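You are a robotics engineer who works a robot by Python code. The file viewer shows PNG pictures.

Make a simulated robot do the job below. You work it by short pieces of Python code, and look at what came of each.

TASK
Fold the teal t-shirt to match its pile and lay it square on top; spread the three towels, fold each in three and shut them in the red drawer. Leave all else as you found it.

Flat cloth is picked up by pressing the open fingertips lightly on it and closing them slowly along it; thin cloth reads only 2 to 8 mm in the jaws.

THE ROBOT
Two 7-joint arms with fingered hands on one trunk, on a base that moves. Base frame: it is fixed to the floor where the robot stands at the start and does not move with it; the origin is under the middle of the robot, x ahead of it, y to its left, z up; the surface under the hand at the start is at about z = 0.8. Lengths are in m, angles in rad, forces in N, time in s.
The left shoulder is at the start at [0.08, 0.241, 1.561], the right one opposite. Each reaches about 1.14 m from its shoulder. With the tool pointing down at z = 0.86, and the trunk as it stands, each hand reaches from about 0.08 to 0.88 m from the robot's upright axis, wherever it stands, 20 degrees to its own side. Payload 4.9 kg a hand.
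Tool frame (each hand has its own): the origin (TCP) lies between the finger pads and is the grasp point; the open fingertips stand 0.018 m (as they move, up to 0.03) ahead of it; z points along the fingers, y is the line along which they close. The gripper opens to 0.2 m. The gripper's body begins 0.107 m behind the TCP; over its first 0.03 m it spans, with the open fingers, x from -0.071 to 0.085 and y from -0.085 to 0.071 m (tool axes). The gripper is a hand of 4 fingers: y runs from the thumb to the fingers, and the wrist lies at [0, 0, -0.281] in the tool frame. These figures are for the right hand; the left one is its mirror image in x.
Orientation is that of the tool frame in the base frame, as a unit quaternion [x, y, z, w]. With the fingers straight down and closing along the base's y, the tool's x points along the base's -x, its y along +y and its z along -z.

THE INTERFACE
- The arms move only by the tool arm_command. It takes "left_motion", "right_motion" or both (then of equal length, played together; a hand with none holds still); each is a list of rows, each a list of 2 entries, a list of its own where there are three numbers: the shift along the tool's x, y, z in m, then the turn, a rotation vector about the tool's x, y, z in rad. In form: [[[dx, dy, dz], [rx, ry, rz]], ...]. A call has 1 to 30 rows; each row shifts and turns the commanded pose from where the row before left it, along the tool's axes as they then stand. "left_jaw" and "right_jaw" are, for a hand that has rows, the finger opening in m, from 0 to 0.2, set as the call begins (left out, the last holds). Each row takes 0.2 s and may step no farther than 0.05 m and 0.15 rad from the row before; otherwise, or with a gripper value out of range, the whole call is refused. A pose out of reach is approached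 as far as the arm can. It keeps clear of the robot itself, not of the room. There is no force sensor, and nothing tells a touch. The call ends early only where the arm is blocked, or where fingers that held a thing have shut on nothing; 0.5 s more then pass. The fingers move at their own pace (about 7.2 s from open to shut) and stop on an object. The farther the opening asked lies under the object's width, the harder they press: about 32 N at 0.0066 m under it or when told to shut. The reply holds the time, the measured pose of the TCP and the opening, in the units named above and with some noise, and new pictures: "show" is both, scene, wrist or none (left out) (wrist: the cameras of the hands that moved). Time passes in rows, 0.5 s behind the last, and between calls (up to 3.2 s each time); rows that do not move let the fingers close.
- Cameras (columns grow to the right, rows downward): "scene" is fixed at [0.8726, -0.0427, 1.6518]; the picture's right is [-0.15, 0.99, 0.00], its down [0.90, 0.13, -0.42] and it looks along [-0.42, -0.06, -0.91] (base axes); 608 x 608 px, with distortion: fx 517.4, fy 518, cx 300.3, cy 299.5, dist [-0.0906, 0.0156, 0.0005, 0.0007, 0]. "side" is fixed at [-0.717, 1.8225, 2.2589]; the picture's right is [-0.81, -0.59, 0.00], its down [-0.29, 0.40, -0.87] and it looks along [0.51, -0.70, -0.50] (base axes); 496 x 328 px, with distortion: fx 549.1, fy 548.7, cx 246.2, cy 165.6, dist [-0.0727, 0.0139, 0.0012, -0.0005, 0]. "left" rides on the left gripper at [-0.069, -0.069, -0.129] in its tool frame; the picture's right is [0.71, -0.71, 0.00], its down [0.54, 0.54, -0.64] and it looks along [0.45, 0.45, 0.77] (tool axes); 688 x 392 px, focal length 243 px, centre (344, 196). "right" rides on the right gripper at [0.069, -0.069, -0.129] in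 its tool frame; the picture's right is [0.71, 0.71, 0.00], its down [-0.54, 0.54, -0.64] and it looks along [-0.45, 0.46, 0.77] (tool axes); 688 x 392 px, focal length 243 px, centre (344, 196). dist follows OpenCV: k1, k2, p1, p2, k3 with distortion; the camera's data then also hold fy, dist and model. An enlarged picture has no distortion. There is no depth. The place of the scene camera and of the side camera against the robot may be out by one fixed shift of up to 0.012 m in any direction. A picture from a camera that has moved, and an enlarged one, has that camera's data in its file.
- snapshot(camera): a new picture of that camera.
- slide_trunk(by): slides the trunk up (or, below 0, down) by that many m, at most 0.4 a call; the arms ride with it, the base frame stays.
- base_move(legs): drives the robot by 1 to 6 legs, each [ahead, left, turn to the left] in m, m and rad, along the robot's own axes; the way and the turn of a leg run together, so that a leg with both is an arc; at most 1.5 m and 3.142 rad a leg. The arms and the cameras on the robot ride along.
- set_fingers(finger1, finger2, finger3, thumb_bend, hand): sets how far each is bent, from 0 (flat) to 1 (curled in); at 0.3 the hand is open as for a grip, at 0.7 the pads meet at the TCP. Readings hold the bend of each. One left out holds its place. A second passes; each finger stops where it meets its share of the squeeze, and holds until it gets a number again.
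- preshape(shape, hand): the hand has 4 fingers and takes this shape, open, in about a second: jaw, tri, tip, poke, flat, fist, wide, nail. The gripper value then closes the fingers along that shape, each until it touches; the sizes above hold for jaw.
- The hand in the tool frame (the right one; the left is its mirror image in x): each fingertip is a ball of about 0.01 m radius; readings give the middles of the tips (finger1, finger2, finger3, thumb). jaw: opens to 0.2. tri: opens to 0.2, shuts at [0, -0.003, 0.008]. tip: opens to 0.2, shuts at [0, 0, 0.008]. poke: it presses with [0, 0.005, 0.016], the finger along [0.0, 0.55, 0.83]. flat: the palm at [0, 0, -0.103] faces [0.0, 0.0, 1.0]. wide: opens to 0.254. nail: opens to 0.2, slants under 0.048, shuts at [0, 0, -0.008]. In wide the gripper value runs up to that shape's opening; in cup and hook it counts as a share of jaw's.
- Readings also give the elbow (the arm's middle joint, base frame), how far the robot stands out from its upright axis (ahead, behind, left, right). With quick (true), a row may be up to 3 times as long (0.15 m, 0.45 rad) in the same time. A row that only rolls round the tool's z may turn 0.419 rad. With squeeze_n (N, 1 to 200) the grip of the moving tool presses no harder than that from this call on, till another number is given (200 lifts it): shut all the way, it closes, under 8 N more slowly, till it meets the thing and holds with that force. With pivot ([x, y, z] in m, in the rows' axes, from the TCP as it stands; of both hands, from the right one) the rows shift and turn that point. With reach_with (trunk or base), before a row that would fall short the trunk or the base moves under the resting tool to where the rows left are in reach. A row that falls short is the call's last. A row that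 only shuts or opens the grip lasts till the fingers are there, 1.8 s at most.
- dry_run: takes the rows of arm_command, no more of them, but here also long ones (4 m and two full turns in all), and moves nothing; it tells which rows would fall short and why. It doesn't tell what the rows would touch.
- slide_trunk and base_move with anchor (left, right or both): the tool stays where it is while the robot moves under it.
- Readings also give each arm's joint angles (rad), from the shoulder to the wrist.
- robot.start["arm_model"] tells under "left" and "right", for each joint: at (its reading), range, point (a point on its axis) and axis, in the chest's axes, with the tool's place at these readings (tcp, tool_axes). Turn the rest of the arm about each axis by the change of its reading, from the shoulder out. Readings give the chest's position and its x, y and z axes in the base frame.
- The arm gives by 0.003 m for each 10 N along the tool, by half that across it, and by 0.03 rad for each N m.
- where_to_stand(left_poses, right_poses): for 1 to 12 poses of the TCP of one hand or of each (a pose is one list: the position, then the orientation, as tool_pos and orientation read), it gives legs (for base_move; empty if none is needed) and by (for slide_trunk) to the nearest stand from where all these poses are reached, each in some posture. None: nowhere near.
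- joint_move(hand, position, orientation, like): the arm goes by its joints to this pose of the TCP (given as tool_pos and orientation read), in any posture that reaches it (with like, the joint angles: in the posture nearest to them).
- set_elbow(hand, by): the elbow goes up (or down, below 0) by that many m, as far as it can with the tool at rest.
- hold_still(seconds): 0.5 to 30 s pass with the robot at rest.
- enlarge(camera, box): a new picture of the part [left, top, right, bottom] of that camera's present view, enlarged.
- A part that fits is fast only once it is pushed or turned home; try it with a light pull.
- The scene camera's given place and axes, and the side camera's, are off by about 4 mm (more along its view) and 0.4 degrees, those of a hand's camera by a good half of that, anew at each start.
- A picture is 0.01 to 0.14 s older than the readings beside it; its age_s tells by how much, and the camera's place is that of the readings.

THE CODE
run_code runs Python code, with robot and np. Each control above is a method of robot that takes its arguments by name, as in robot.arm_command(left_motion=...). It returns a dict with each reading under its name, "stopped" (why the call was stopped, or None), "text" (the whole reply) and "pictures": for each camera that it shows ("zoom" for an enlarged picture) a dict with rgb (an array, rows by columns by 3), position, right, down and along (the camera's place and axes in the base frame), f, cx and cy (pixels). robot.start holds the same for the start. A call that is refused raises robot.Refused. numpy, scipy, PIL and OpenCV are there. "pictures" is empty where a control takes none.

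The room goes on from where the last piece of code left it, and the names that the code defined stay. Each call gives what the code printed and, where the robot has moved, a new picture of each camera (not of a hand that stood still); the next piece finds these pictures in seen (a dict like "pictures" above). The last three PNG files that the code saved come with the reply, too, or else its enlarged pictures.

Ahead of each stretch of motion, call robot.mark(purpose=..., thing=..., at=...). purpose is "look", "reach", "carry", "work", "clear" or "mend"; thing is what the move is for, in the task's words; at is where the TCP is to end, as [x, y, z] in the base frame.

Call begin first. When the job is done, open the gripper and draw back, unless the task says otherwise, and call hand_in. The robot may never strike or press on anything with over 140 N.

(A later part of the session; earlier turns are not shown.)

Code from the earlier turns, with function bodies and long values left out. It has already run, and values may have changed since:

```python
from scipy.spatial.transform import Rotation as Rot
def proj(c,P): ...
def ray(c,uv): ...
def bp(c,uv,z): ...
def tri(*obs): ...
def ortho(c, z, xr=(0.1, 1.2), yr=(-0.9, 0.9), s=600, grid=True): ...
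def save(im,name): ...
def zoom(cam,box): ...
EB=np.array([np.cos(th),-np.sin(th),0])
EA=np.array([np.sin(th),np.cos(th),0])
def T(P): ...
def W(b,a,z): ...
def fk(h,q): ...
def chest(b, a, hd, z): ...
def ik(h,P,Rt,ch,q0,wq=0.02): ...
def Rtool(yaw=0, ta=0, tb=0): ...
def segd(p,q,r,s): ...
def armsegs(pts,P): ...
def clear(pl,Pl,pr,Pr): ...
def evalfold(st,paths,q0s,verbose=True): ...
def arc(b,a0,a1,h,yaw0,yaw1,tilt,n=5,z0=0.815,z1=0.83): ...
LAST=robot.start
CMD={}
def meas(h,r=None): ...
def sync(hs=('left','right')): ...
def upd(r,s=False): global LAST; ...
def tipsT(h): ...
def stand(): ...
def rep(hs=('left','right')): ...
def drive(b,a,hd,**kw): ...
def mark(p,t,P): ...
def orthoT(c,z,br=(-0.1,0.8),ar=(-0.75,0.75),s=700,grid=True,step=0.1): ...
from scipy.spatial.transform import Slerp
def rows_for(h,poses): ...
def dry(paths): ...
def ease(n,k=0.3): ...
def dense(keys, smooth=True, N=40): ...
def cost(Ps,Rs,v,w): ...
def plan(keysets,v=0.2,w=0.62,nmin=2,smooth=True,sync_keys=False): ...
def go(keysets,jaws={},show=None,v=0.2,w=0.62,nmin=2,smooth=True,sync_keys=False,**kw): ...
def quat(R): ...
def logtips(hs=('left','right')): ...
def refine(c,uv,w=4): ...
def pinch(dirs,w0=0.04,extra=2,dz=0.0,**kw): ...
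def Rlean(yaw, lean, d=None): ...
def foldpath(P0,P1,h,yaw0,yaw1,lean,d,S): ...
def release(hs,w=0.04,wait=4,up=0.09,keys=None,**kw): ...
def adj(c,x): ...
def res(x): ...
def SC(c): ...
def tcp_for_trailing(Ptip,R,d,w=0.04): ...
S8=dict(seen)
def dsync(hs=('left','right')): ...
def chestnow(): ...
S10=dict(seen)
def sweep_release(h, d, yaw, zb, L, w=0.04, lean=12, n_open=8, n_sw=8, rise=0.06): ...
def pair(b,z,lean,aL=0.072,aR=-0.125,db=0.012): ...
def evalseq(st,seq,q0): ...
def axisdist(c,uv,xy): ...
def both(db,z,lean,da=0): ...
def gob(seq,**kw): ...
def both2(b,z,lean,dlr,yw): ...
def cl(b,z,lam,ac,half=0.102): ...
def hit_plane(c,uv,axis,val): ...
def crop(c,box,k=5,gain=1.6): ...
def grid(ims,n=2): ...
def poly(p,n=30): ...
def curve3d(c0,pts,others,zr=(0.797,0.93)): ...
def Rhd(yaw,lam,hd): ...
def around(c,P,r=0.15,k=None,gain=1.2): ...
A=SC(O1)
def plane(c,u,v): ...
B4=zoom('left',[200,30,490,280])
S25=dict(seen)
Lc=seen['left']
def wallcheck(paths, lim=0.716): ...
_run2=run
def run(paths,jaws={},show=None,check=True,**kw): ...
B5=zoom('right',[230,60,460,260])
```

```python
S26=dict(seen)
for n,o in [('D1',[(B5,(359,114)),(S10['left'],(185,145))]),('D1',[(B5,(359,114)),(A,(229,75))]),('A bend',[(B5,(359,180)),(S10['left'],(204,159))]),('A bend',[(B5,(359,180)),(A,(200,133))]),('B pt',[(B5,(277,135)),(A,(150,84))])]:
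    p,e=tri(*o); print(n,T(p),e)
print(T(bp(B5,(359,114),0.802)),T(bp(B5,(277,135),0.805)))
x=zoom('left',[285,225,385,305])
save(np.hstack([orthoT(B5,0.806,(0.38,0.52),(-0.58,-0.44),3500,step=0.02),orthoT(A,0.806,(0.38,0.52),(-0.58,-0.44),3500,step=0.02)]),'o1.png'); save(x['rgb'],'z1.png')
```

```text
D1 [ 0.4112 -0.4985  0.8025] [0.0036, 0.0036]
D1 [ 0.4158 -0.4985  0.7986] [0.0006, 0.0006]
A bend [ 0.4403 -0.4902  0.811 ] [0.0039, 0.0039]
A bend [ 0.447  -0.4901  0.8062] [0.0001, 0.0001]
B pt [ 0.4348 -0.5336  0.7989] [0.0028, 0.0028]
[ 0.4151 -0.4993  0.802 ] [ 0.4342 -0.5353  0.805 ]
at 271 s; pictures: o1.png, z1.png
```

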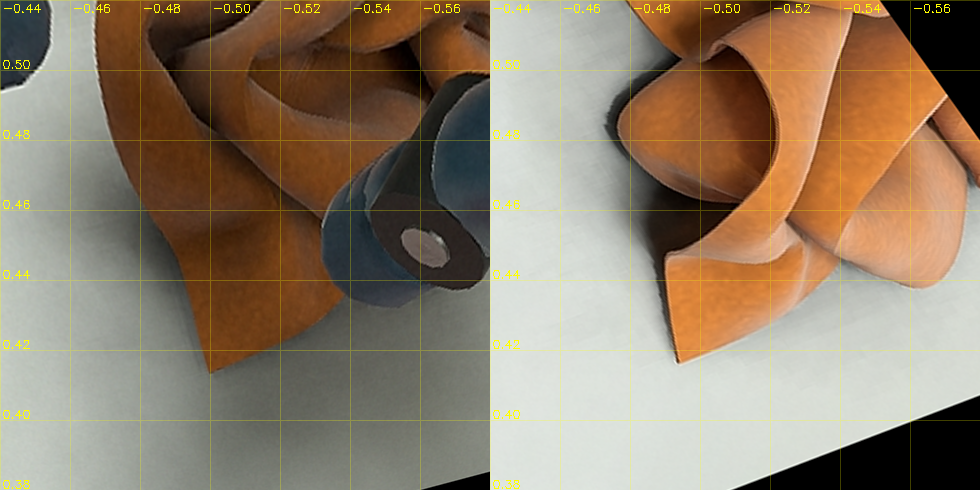

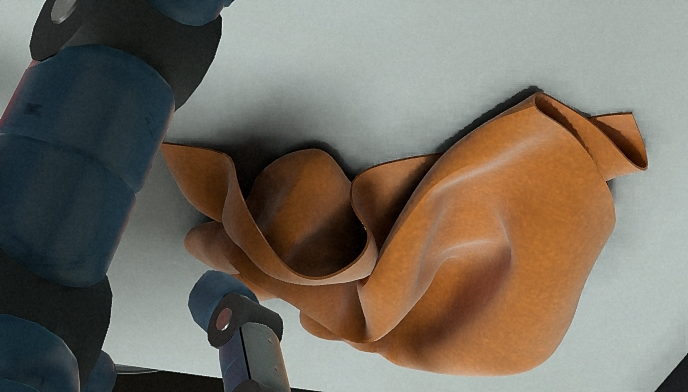

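```python
g=np.array([0.441,-0.510]); Rr=Rtool(-20)
go({'right':[(W(0.437,-0.510,0.85),Rr),(W(*g,0.818),Rr)]},v=0.09); rep(('right',))
c2=zoom('right',[270,110,430,230])
run({'right':[CMD['right']]*13},{'right':0}); rep(('right',))
B5=zoom('right',[270,110,430,230])
mark('work','orange towel',W(0.4,-0.38,1.2))
go({'right':[(W(0.435,-0.508,0.86),Rr),(W(0.42,-0.49,0.93),Rr)]},v=0.12); rep(('right',))
```

```text
t 272.4 stand [ -0.261  -0.227 -21.046   1.337]
right T [ 0.4412 -0.5106  0.819 ] err(b,a,z) [ 0.0002 -0.0006  0.001 ] rot err 0.004 w 0.0599 bend [0.0, 0.58, 0.0, 0.58] q [0.319, 1.189, -1.585, 1.264, 1.203, -1.44, -0.618] el [ 0.08 -0.71  1.17]
t 277.4 stand [ -0.261  -0.227 -21.046   1.337]
right T [ 0.4412 -0.5095  0.8208] err(b,a,z) [0.0002 0.0005 0.0028] rot err 0.006 w 0.0 bend [0.26, 0.7, 0.26, 0.7] q [0.319, 1.189, -1.583, 1.267, 1.203, -1.44, -0.618] el [ 0.08 -0.71  1.17]
t 279.3 stand [ -0.261  -0.227 -21.046   1.338]
right T [ 0.42   -0.4901  0.9301] err(b,a,z) [ 0.     -0.0001  0.0001] rot err 0.005 w 0.0 bend [0.26, 0.7, 0.26, 0.7] q [0.361, 1.285, -1.51, 1.471, 1.272, -1.595, -0.496] el [ 0.08 -0.74  1.21]
at 279 s; pictures: scene, right, side, 291_zoom.png, 294_zoom.png
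```

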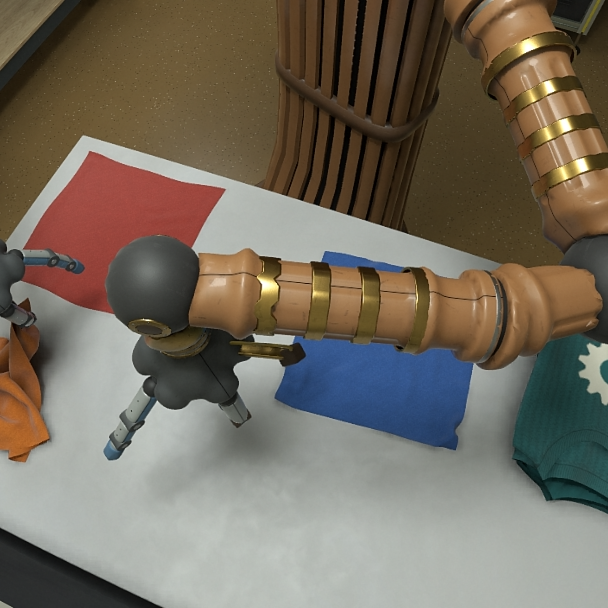

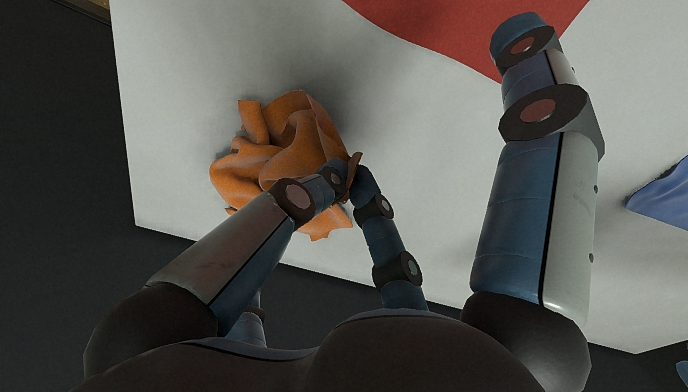

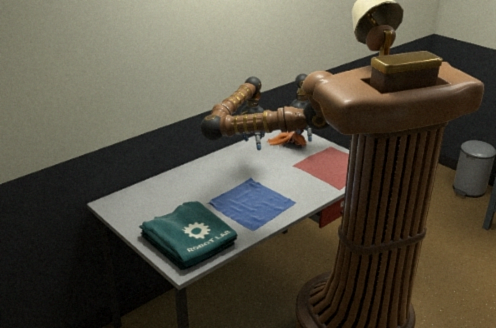

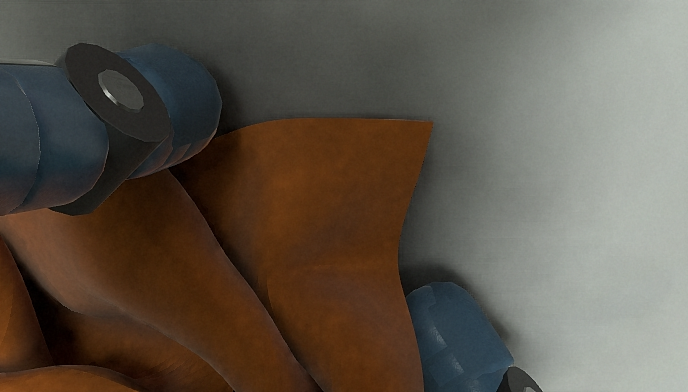

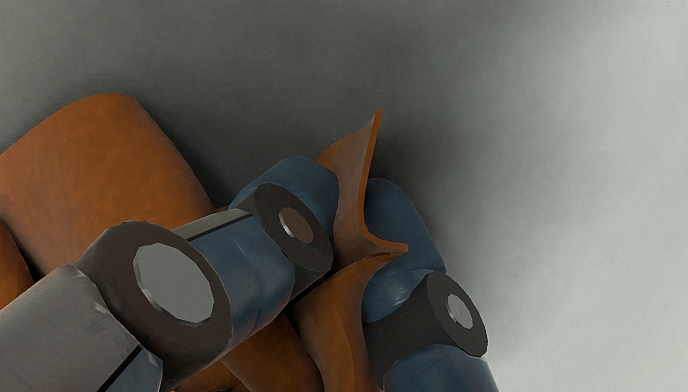

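```python
go({'right':[(W(0.46,-0.50,1.08),Rtool(-10,0,8)),(W(0.46,-0.42,1.16),Rtool(0,0,18))],'left':[(W(0.38,-0.02,0.93),Rtool(165,-25))]},v=0.2)
upd(robot.slide_trunk(by=0.11)); dsync()
go({'right':[(W(0.46,-0.30,1.27),Rtool(10,0,20))]},v=0.12); rep()
x=zoom('scene',[0,300,260,560]); y=zoom('side',[210,60,330,200])
```

```text
t 285.5 stand [ -0.261  -0.227 -21.046   1.448]
left T [ 0.3801 -0.0202  1.0414] err(b,a,z) [-0.0001 -0.0004 -0.0003] rot err 0.000 w 0.0406 bend [0.0, 0.62, 0.0, 0.62] q [1.677, 1.075, -1.607, 2.07, 1.436, -1.477, -1.094] el [0.04 0.34 1.24]
right T [ 0.4606 -0.2992  1.2695] err(b,a,z) [ 0.0006  0.0008 -0.0005] rot err 0.005 w 0.0 bend [0.26, 0.7, 0.26, 0.7] q [0.11, 1.564, -1.37, 1.606, 1.251, -1.607, -0.658] el [ 0.15 -0.65  1.45]
at 286 s; pictures: scene, right, left, side, 304_zoom.png, 305_zoom.png
```

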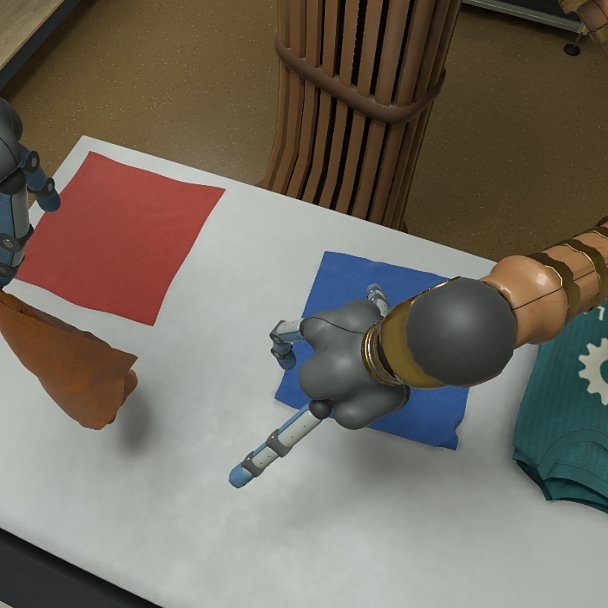

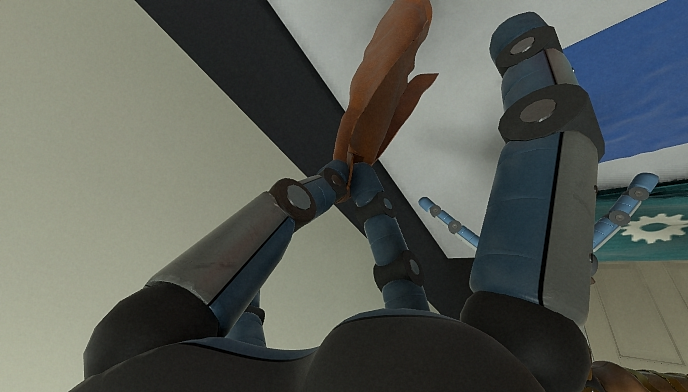

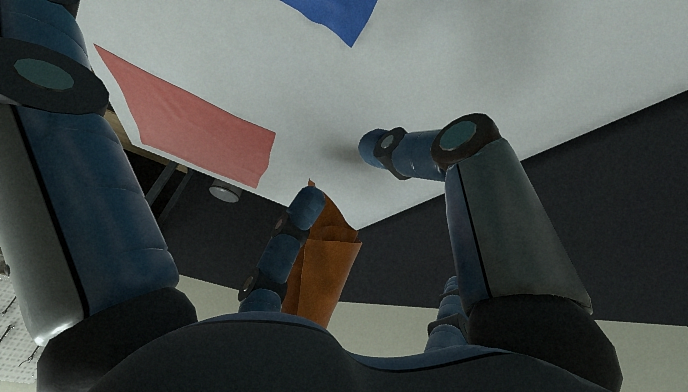

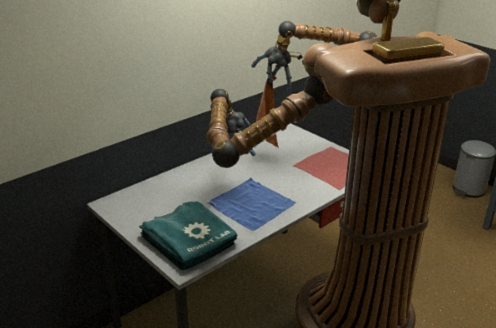

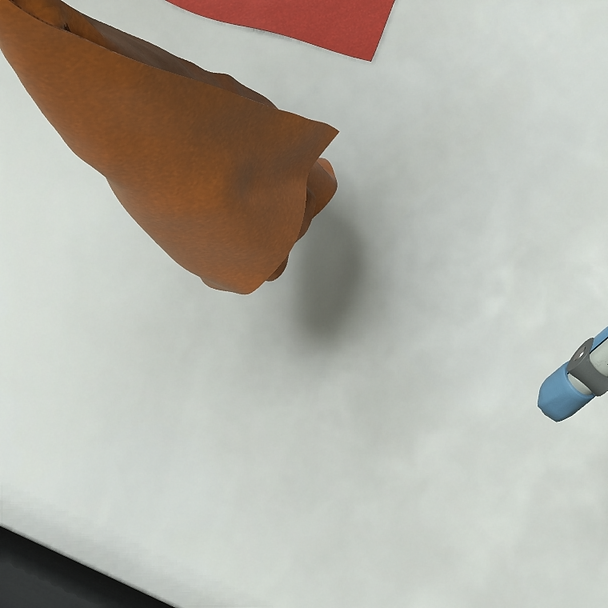

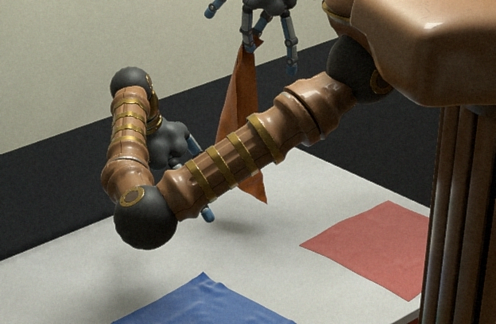

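```python
S27=dict(seen); X=SC(x)
zr=zoom('right',[320,0,480,180]); zl=zoom('left',[250,165,390,330])
p,e=tri((X,(339,131)),(S27['right'],(438,74))); print('corner',T(p),e,'dist to pinch',np.linalg.norm(p-meas('right')[0]),'in left',proj(S27['left'],p),proj(zl,p),proj(zr,p)); Dc=p
p,e=tri((y,(267,204)),(S27['left'],(309,180))); print('bottom',T(p),e,np.linalg.norm(p-meas('right')[0]))
```

```text
corner [ 0.433  -0.2382  1.0197] [0.0007, 0.0007] dist to pinch 0.258673185529281 in left [312.263  238.9333] [325.3009 175.7466] [427.6822 160.3639]
bottom [ 0.4148 -0.3148  0.8873] [0.0014, 0.0014] 0.3852871882219998
at 289 s; pictures: 307_zoom.png, 308_zoom.png
```

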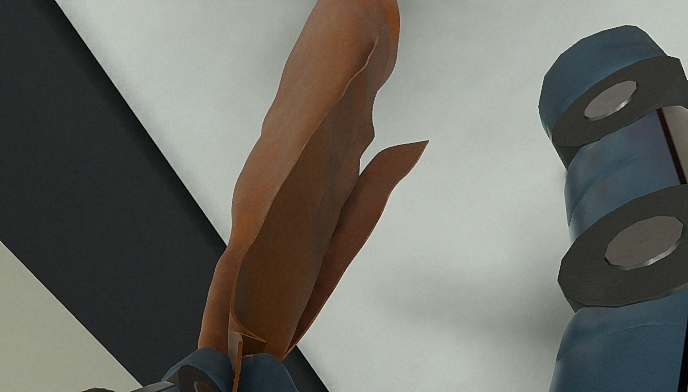

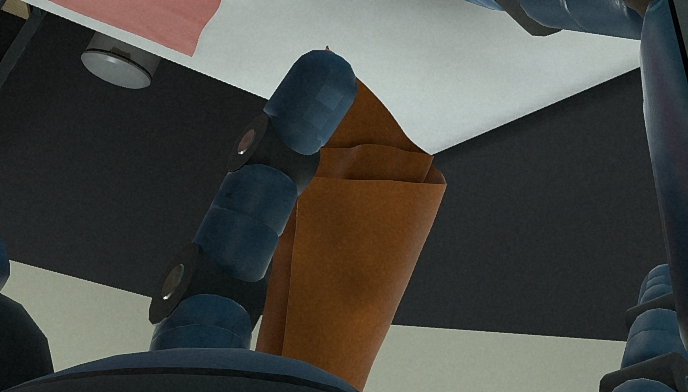

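```python
E=curve3d(X,[(339,131),(322,152),(308,175),(305,205),(298,238),(277,266),(250,292)],[(zl,[(318,177),(360,180),(400,182),(446,184)])],zr=(0.95,1.08))
E2=curve3d(X,[(300,117),(270,106),(200,82),(120,53)],[(zr,[(428,141),(392,188),(350,262),(315,315),(288,352)])],zr=(1.0,1.25))
```

```text
(339, 131) [ 0.4327 -0.2373  1.0211] 0.0002
(322, 152) [ 0.4468 -0.2424  1.0164] 0.0003
(308, 175) [ 0.4613 -0.2452  1.0117] 0.0003
(305, 205) [ 0.4772 -0.2396  1.008 ] 0.0004
(298, 238) [ 0.4953 -0.2357  1.0033] 0.0003
(277, 266) [ 0.5134 -0.2417  0.9968] 0.0002
(250, 292) [ 0.5316 -0.2523  0.9883] 0.0039
(300, 117) [ 0.4384 -0.2509  1.0468] 0.0005
(270, 106) [ 0.4449 -0.2548  1.0773] 0.0002
(200, 82) [ 0.4603 -0.2571  1.1475] 0.0005
(120, 53) [ 0.4722 -0.2645  1.2032] 0.0002
at 289 s; pictures: none, as the robot has not moved
```

```python
def V(b,a,z): return b*EB+a*EA+np.array([0,0,z])
def frame(zv,xv):
    zv=zv/np.linalg.norm(zv); xv=xv-zv*(xv@zv); xv/=np.linalg.norm(xv); return np.stack([xv,np.cross(zv,xv),zv],1)
zt=V(0.93,-0.3,-0.2); Pp=W(0.451,-0.248,1.030)
q0={h:np.array(LAST[h+'_joint angles']) for h in('left','right')}
for sg,yaw in((1,95),(-1,275)):
    Rg=frame(zt,sg*V(0.12,-0.2,0.95)); Pg=Pp-Rg[:,2]*0.008
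    print('roll',sg,np.degrees(Rot.from_matrix(Rg@CMD['left'][1].T).magnitude()))
    Rf=Rtool(yaw,0,20); Rm=Slerp([0,1],Rot.from_matrix([Rg,Rf]))(0.5).as_matrix()
    evalseq((-0.261,-0.227,-21,1.448),[{'left':(Pg-Rg[:,2]*0.07,Rg),'right':CMD['right']},{'left':(Pg,Rg),'right':CMD['right']},{'left':(W(0.47,-0.17,1.09),Rm),'right':(W(0.48,-0.35,1.24),Rtool(50,0,20))},{'left':(W(0.5,-0.135,1.17),Rf),'right':(W(0.5,-0.395,1.17),Rtool(95,0,20))}],q0)
```

```text
roll 1 77.51241900525596
0 clr 0.250 l e0.000 q[ 1.73  0.8  -2.46  2.31 -0.82 -1.02 -0.36] el[-0.01  0.25  1.11] r e0.000 q[ 0.1   1.56 -1.37  1.57  1.25 -1.6  -0.68] el[ 0.14 -0.64  1.45]
1 clr 0.245 l e0.000 q[ 1.61  0.73 -2.28  2.17 -0.74 -0.94 -0.39] el[0.02 0.22 1.1 ] r e0.000 q[ 0.1   1.56 -1.37  1.57  1.25 -1.6  -0.68] el[ 0.14 -0.64  1.45]
2 clr 0.232 l e0.000 q[ 1.28  1.54 -2.04  2.32  0.33 -0.97 -0.72] el[0.2  0.3  1.42] r e0.000 q[ 0.17  1.57 -1.45  1.55  1.28 -1.5  -1.44] el[ 0.13 -0.68  1.46]
3 clr 0.260 l e0.000 q[ 1.11  1.78 -1.76  2.06  1.32 -1.23 -1.67] el[0.25 0.24 1.53] r e0.000 q[ 0.23  1.55 -1.58  1.51  1.27 -1.35 -2.28] el[ 0.12 -0.7   1.44]
roll -1 155.4264284980183
0 clr 0.250 l e0.000 q[ 1.86  0.73 -2.5   2.31 -0.81 -0.93  2.68] el[-0.05  0.24  1.09] r e0.000 q[ 0.1   1.56 -1.37  1.57  1.25 -1.6  -0.68] el[ 0.14 -0.64  1.45]
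1 clr 0.245 l e0.000 q[ 1.73  0.64 -2.3   2.17 -0.72 -0.86  2.62] el[-0.02  0.2   1.07] r e0.000 q[ 0.1   1.56 -1.37  1.57  1.25 -1.6  -0.68] el[ 0.14 -0.64  1.45]
2 clr 0.232 l e0.000 q[ 1.33  1.43 -1.98  2.32  0.37 -1.02  2.27] el[0.18 0.31 1.37] r e0.000 q[ 0.17  1.57 -1.45  1.55  1.28 -1.5  -1.44] el[ 0.13 -0.68  1.46]
3 clr 0.260 l e0.000 q[ 1.12  1.71 -1.7   2.06  1.29 -1.31  1.45] el[0.25 0.24 1.5 ] r e0.000 q[ 0.23  1.55 -1.58  1.51  1.27 -1.35 -2.28] el[ 0.12 -0.7   1.44]
at 289 s; pictures: none, as the robot has not moved
```

```python
Rg=frame(zt,V(0.12,-0.2,0.95)); Pg=Pp-Rg[:,2]*0.008
Rm=Slerp([0,1],Rot.from_matrix([CMD['left'][1],Rg]))(0.75).as_matrix()
mark('reach','orange towel',Pg)
go({'left':[(W(0.37,-0.13,1.045),Rm),(Pg-Rg[:,2]*0.055,Rg)]},v=0.15); rep(('left',)); print(tipsT('left'))
zl=zoom('left',[230,60,460,290]); c=robot.snapshot(camera='scene')['pictures']['scene']
print(proj(zl,Dc),proj(zl,Pp))
```

```text
t 292.4 stand [ -0.261  -0.227 -21.046   1.448]
left T [ 0.3924 -0.2292  1.0418] err(b,a,z) [ 0.0001 -0.0001 -0.0008] rot err 0.002 w 0.0406 bend [0.0, 0.62, 0.0, 0.62] q [1.576, 0.864, -2.419, 2.297, -0.819, -1.114, -0.265] el [0.04 0.26 1.13]
[[ 0.3589 -0.1935  0.9033]
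 [ 0.39   -0.2596  1.0359]
 [ 0.4007 -0.256   1.1856]
 [ 0.4097 -0.2039  1.0449]]
[324.3879 131.6253] [344.3926 136.469 ]
at 292 s; pictures: scene, left, side, 311_zoom.png
```

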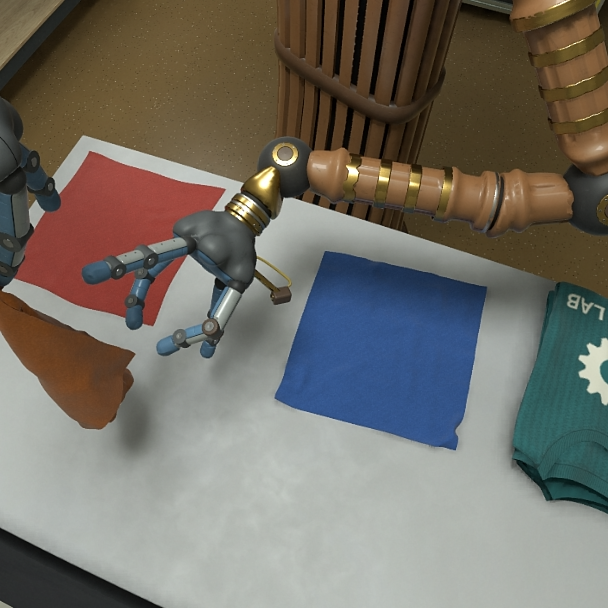

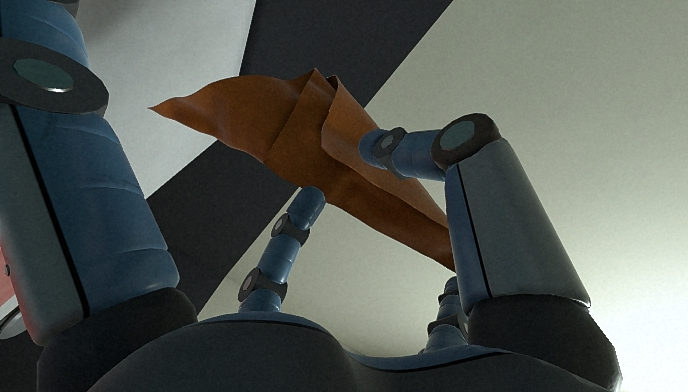

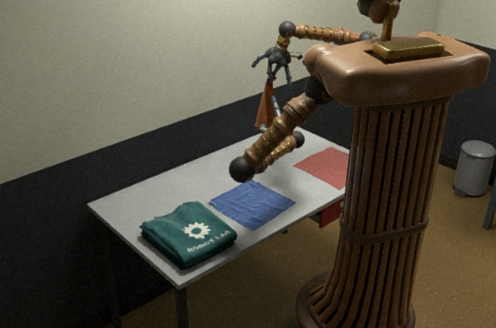

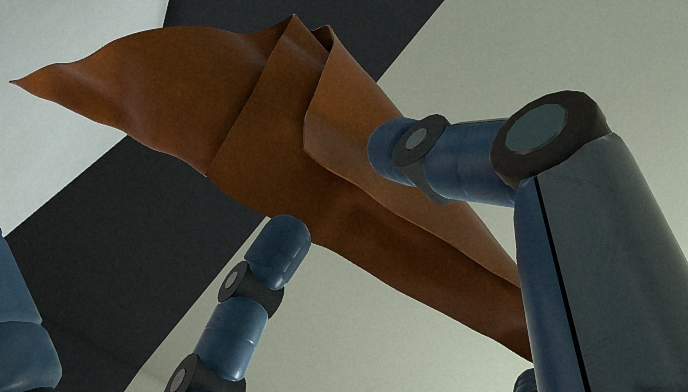

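```python
x2=zoom('scene',[80,310,200,430])
p,e=tri((SC(c),refine(c,(134,354),3)),(zl,(304,149))); print(T(p),e)
Pp2=p+(Pp-Dc)+V(0.002,0,0.001); Pg=Pp2-Rg[:,2]*0.008
go({'left':[(Pg,Rg)]},v=0.08)
run({'left':[CMD['left']]*10},{'left':0}); rep(('left',))
zl=zoom('left',[250,80,440,240])
```

```text
[ 0.4275 -0.2479  1.0164] [0.0012, 0.0012]
t 297.4 stand [ -0.261  -0.227 -21.046   1.448]
left T [ 0.4402 -0.2549  1.0281] err(b,a,z) [ 0.0002  0.0004 -0.0012] rot err 0.002 w 0.0 bend [0.26, 0.7, 0.26, 0.7] q [1.477, 0.808, -2.285, 2.178, -0.761, -1.063, -0.279] el [0.07 0.23 1.12]
at 297 s; pictures: scene, left, side, 314_zoom.png, 319_zoom.png
```

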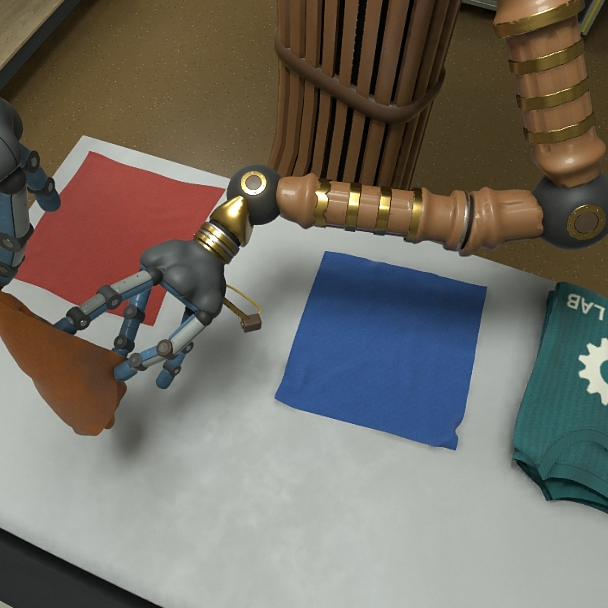

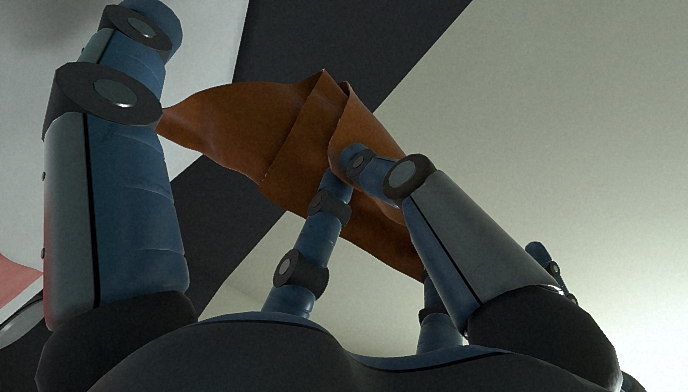

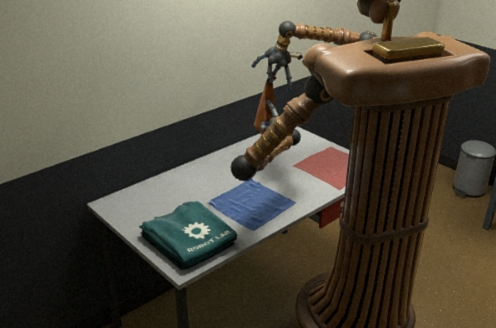

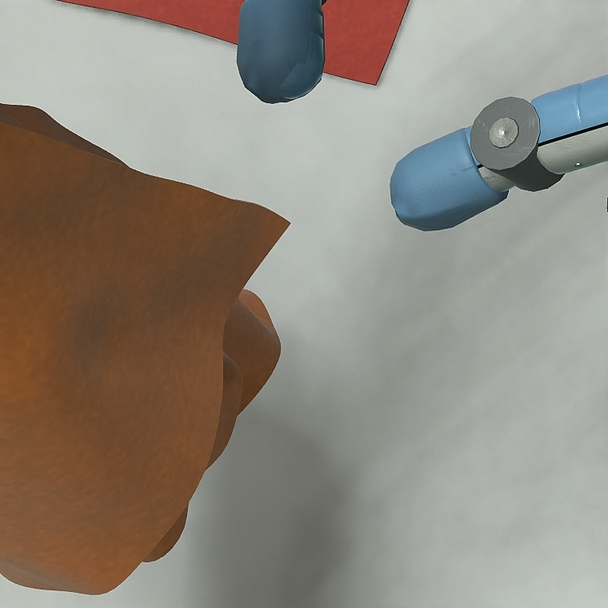

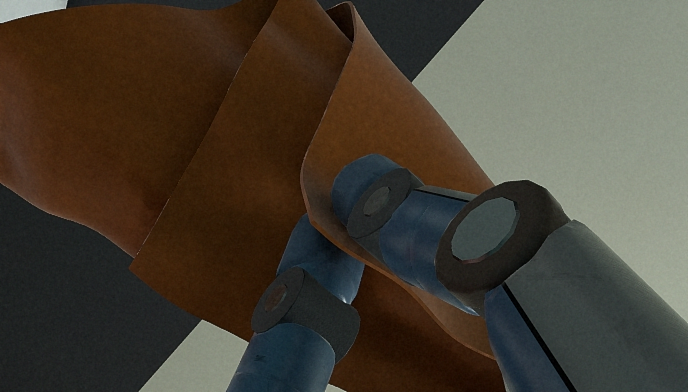

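```python
mark('work','orange towel',W(0.48,-0.15,1.18))
Pl,Rl0=CMD['left']; Pr,Rr0=CMD['right']
d0=Pr-Pl; d1=V(0,-0.246,0); m0=(Pl+Pr)/2; m1=W(0.48,-0.27,1.185)
sl=Slerp([0,1],Rot.from_matrix([Rl0,Rtool(75,0,18)])); sr=Slerp([0,1],Rot.from_matrix([Rr0,Rtool(75,0,18)]))
pl=[];pr=[]
for s in ease(20):
    d=d0*(1-s)+d1*s; d=d/np.linalg.norm(d)*(np.linalg.norm(d0)*(1-s)+0.246*s-0.012*np.sin(np.pi*s)); m=m0*(1-s)+m1*s+np.array([0,0,0.015*np.sin(np.pi*s)])
    pl.append((m-d/2,sl(s).as_matrix())); pr.append((m+d/2,sr(s).as_matrix()))
run({'left':pl,'right':pr}); rep()
x=zoom('scene',[0,300,300,600]); y=zoom('side',[190,60,330,200])
```

```text
t 302.0 stand [ -0.261  -0.227 -21.046   1.448]
left T [ 0.4802 -0.1466  1.1835] err(b,a,z) [ 0.0002  0.0004 -0.0015] rot err 0.008 w 0.0 bend [0.26, 0.71, 0.26, 0.7] q [1.065, 2.002, -1.859, 2.107, 1.48, -1.054, -1.953] el [0.24 0.2  1.62]
right T [ 0.4805 -0.3923  1.1851] err(b,a,z) [0.0005 0.0007 0.0001] rot err 0.002 w 0.0 bend [0.26, 0.77, 0.26, 0.85] q [0.26, 1.546, -1.531, 1.593, 1.281, -1.429, -1.899] el [ 0.12 -0.71  1.44]
at 302 s; pictures: scene, right, left, side, 323_zoom.png, 324_zoom.png
```

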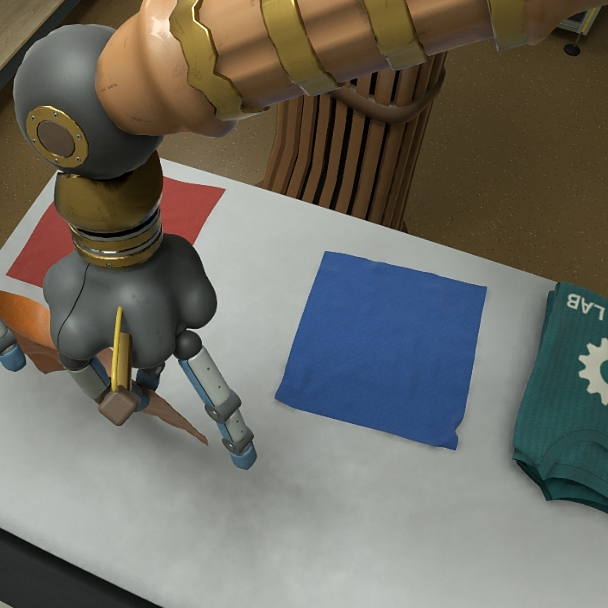

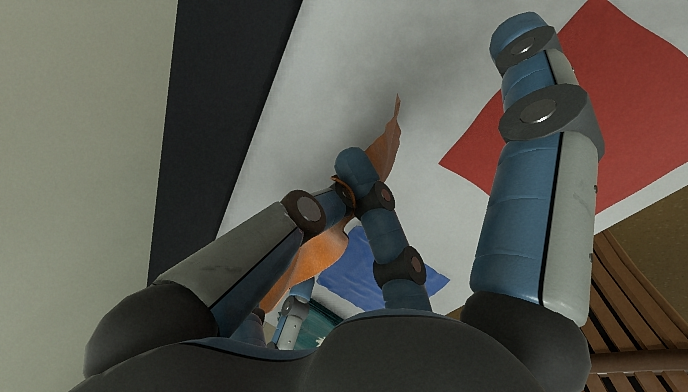

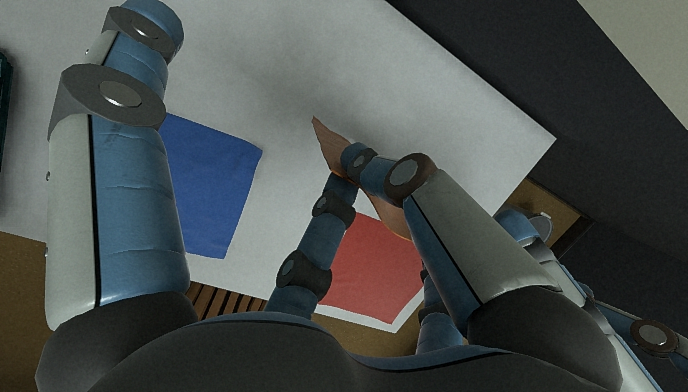

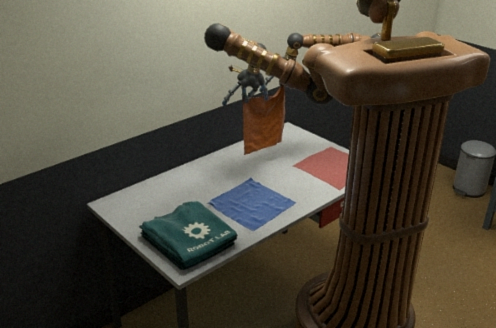

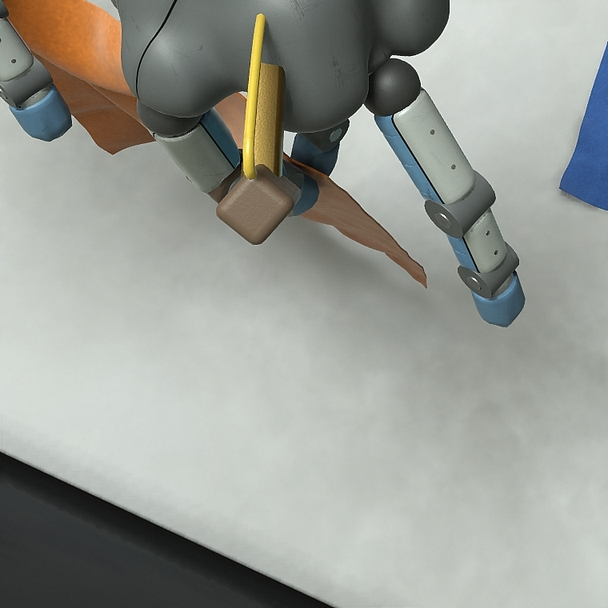

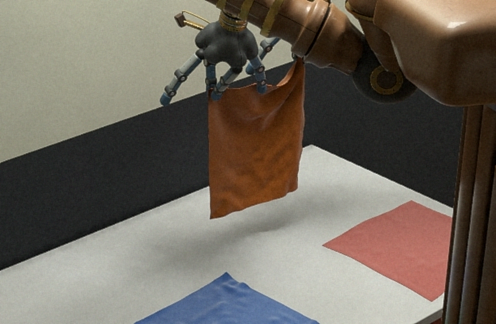

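```python
S28=dict(seen); X=SC(x)
for n,o in [('L corner',[(X,(427,288)),(S28['left'],(313,117)),(y,(211,218))]),('R corner',[(X,(113,154)),(S28['right'],(398,94)),(y,(297,190))])]:
    p,e=tri(*o); print(n,T(p),e)
print(tipsT('right'),tipsT('left'))
a=zoom('right',[250,80,430,320]); b=zoom('side',[232,70,297,160]); c=zoom('left',[290,100,470,280])
```

```text
L corner [ 0.4891 -0.1363  0.8867] [0.0063, 0.0057, 0.001]
R corner [ 0.4854 -0.4139  0.8712] [0.0117, 0.0066, 0.0077]
[[ 0.4534 -0.5041  1.17  ]
 [ 0.4843 -0.4123  1.1884]
 [ 0.5105 -0.2809  1.1892]
 [ 0.4673 -0.3891  1.1813]] [[ 0.5099 -0.0348  1.1863]
 [ 0.482  -0.1502  1.1754]
 [ 0.454  -0.2586  1.1678]
 [ 0.4972 -0.1501  1.1755]]
at 305 s; pictures: 326_zoom.png, 327_zoom.png, 328_zoom.png
```

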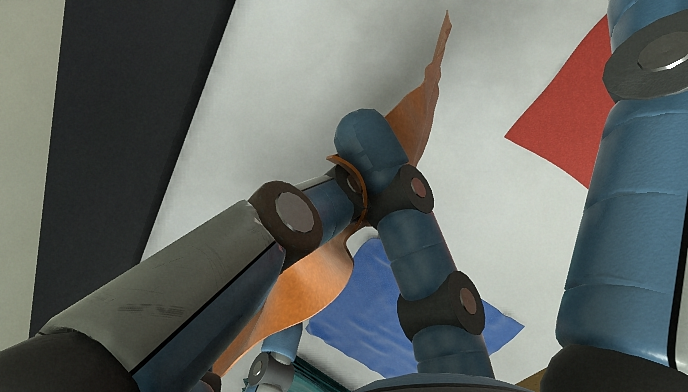

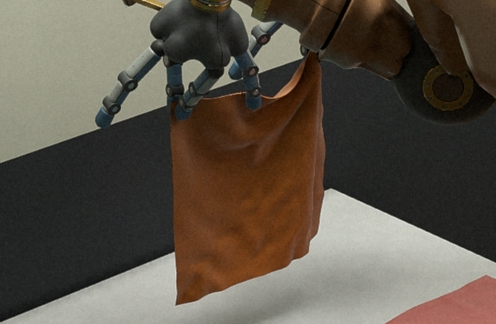

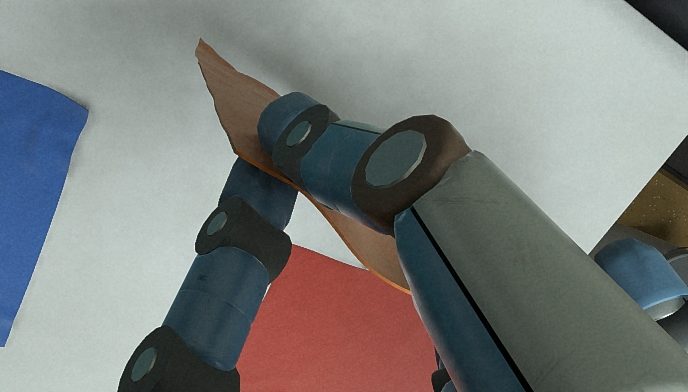

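```python
def tw(b,z,lam,aL,aR,yaw=75): return {'left':(W(b,aL,z),Rtool(yaw,0,lam)),'right':(W(b,aR,z),Rtool(yaw,0,lam))}
mark('work','orange towel',W(0.372,-0.145,0.835))
gob([tw(0.60,1.17,24,-0.144,-0.396),tw(0.66,1.115,26,-0.144,-0.397)],v=0.14)
gob([tw(0.625,1.07,27,-0.144,-0.398),tw(0.50,0.945,30,-0.143,-0.399),tw(0.374,0.838,32,-0.143,-0.400)],v=0.14,sync_keys=True); rep()
c=robot.snapshot(camera='scene')['pictures']['scene']
save(orthoT(SC(c),0.803,(0.2,0.75),(-0.6,0.05),1300,step=0.05),'o1.png'); print(tipsT('right'),tipsT('left'))
```

```text
Traceback (most recent call last):
  File "code49", line 11, in gob
    def gob(seq,**kw): return go({h:[p[h] for p in seq] for h in('left','right')},**kw)
                              ~~^^^^^^^^^^^^^^^^^^^^^^^^^^^^^^^^^^^^^^^^^^^^^^^^^^^^^^^
  File "code13", line 55, in go
    return run(plan(keysets,v,w,nmin,smooth,sync_keys),jaws,show,**kw)
  File "code89", line 19, in run
    wallcheck({h:p[len(p)//4:] for h,p in paths.items()}); return _run2(paths,jaws,show,check,**kw)
    ~~~~~~~~~^^^^^^^^^^^^^^^^^^^^^^^^^^^^^^^^^^^^^^^^^^^^
  File "code89", line 15, in wallcheck
    if worst>lim: raise RuntimeError('wall %.3f'%worst)
                  ^^^^^^^^^^^^^^^^^^^^^^^^^^^^^^^^^^^^^
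RuntimeError: wall 0.722
at 305 s; pictures: none, as the robot has not moved
```

```python
gob([tw(0.595,1.17,24,-0.144,-0.396),tw(0.65,1.115,27,-0.144,-0.397)],v=0.14)
gob([tw(0.62,1.068,28,-0.144,-0.398),tw(0.50,0.943,30,-0.143,-0.399),tw(0.374,0.838,32,-0.143,-0.400)],v=0.14,sync_keys=True); rep()
c=robot.snapshot(camera='scene')['pictures']['scene']
save(orthoT(SC(c),0.803,(0.2,0.75),(-0.6,0.05),1300,step=0.05),'o1.png'); print(tipsT('right'),tipsT('left'))
```

```text
t 312.6 stand [ -0.261  -0.227 -21.046   1.448]
left T [ 0.3734 -0.1428  0.8371] err(b,a,z) [-0.0006  0.0002 -0.0009] rot err 0.006 w 0.0 bend [0.26, 0.71, 0.26, 0.7] q [1.059, 1.267, -2.375, 2.098, 0.248, -1.264, -1.461] el [0.24 0.22 1.29]
right T [ 0.3748 -0.4007  0.8372] err(b,a,z) [ 0.0008 -0.0007 -0.0008] rot err 0.007 w 0.0 bend [0.26, 0.77, 0.26, 0.9] q [0.45, 1.066, -2.0, 1.731, 0.41, -1.093, -1.55] el [ 0.02 -0.73  1.22]
[[ 0.3525 -0.5127  0.8168]
 [ 0.3778 -0.4219  0.8433]
 [ 0.4026 -0.2892  0.8476]
 [ 0.3619 -0.3971  0.8301]] [[ 0.4013 -0.0311  0.8479]
 [ 0.3766 -0.1471  0.8292]
 [ 0.3519 -0.2547  0.8146]
 [ 0.3919 -0.1463  0.8335]]
at 313 s; pictures: scene, right, left, side, o1.png
```

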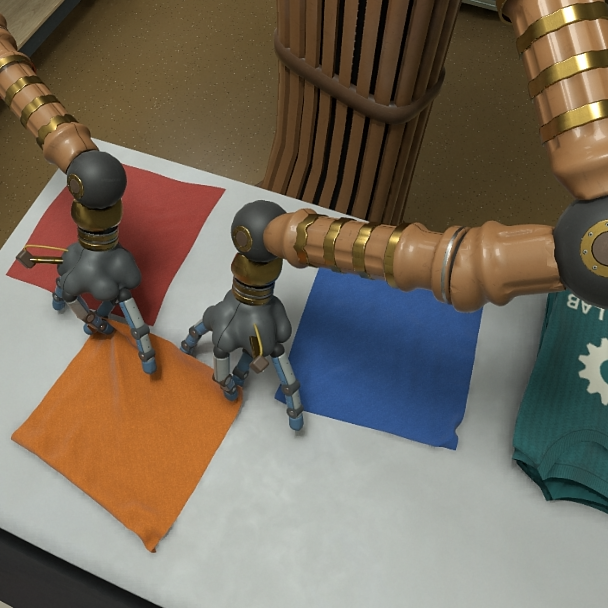

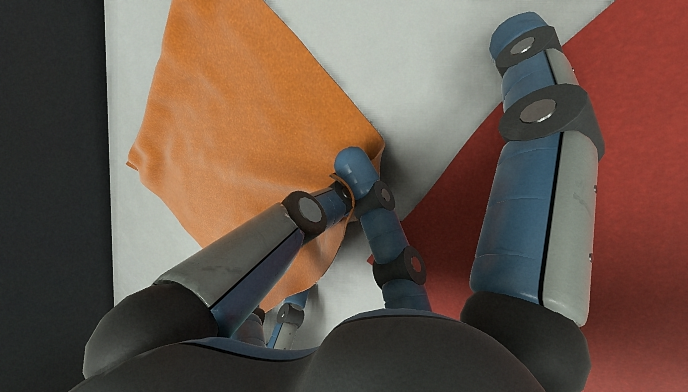

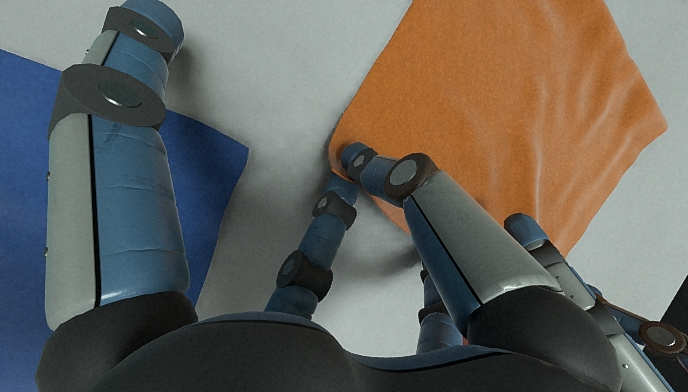

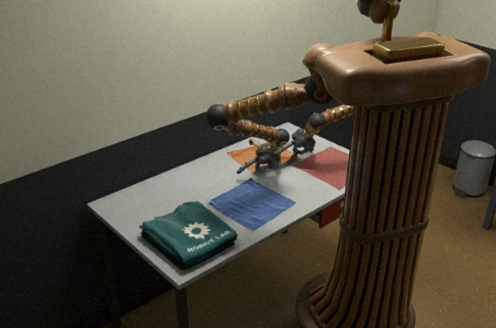

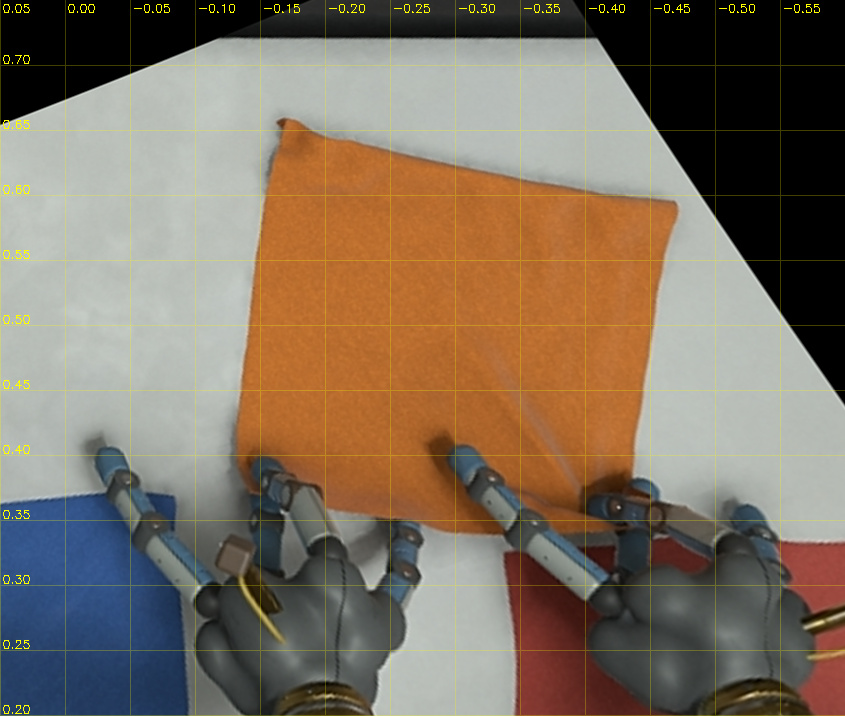

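```python
mark('clear','orange towel',W(0.30,-0.14,0.92))
pl=sweep_release('left',(-1,0.1),75,0.807,0.045,n_sw=5,rise=0.07); pr=sweep_release('right',(-0.95,-0.3),75,0.808,0.07,n_sw=5,rise=0.07)
run({'left':pl,'right':pr},{'left':0.045,'right':0.045}); rep()
c=robot.snapshot(camera='scene')['pictures']['scene']
save(orthoT(SC(c),0.803,(0.2,0.75),(-0.6,0.05),1300,step=0.05),'o1.png')
```

```text
t 316.4 stand [ -0.261  -0.227 -21.046   1.448]
left T [ 0.3044 -0.1325  0.9215] err(b,a,z) [-0.0003  0.0005 -0.0006] rot err 0.002 w 0.0445 bend [0.0, 0.61, 0.0, 0.61] q [1.004, 1.517, -2.14, 2.014, 1.459, -1.171, -2.023] el [0.28 0.21 1.4 ]
right T [ 0.2848 -0.4201  0.9226] err(b,a,z) [ 0.0011 -0.0007 -0.0005] rot err 0.005 w 0.0468 bend [0.0, 0.61, 0.0, 0.61] q [0.379, 1.244, -1.798, 1.613, 1.417, -1.447, -1.97] el [ 0.07 -0.74  1.3 ]
at 316 s; pictures: scene, right, left, side, o1.png
```

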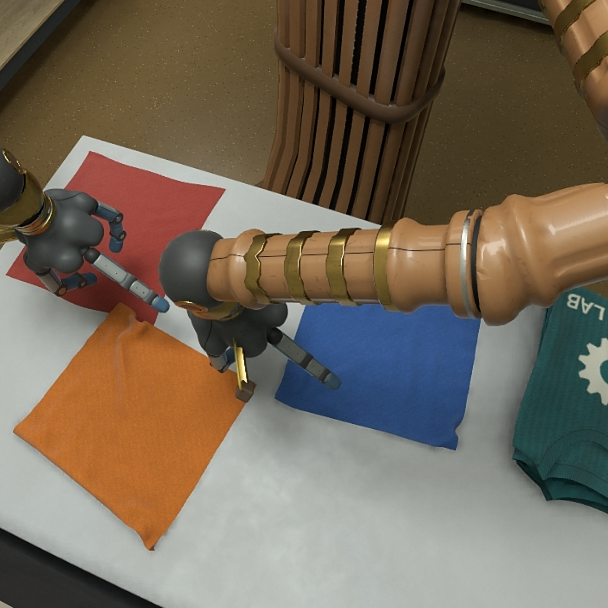

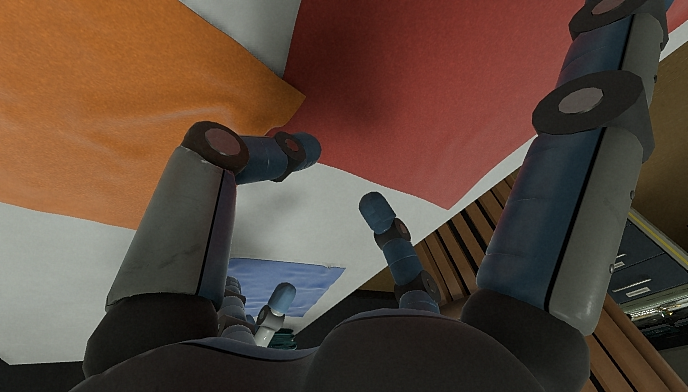

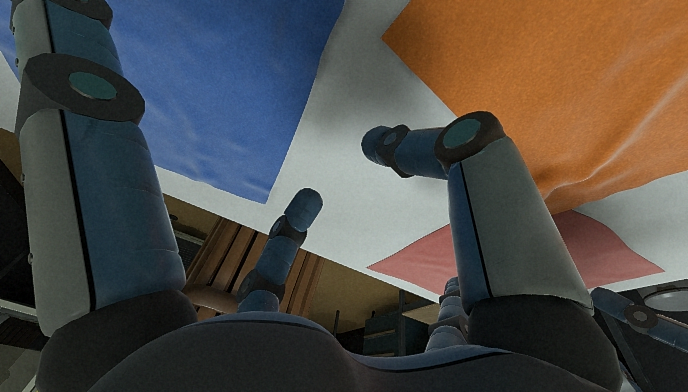

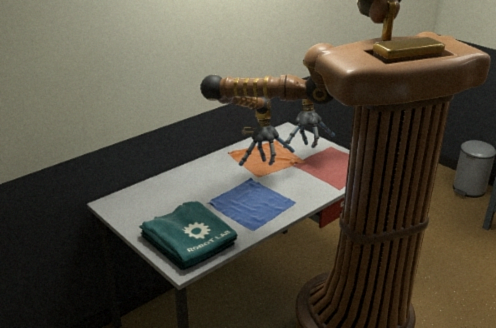

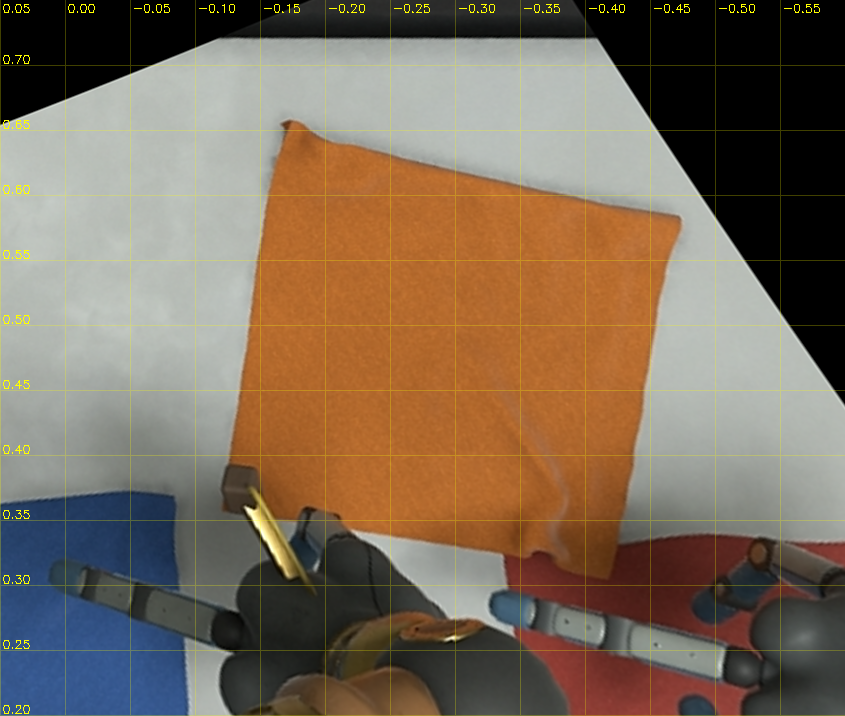

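```python
S29=dict(seen)
a=zoom('scene',[0,400,180,580]); b=zoom('side',[218,135,308,185]); c=zoom('left',[480,100,688,300])
print([T(bp(SC(S29['scene']),uv,0.801)).round(3).tolist() for uv in [(90,152),(225,189),(153,325),(7,274),(325,252),(487,287),(456,449),(275,398)]])
```

```text
[[0.012, -0.662, 0.801], [0.002, -0.342, 0.801], [0.323, -0.338, 0.801], [0.332, -0.658, 0.801], [0.07, -0.099, 0.801], [0.032, 0.21, 0.801], [0.343, 0.226, 0.801], [0.368, -0.082, 0.801]]
at 316 s; pictures: 339_zoom.png, 340_zoom.png, 341_zoom.png
```

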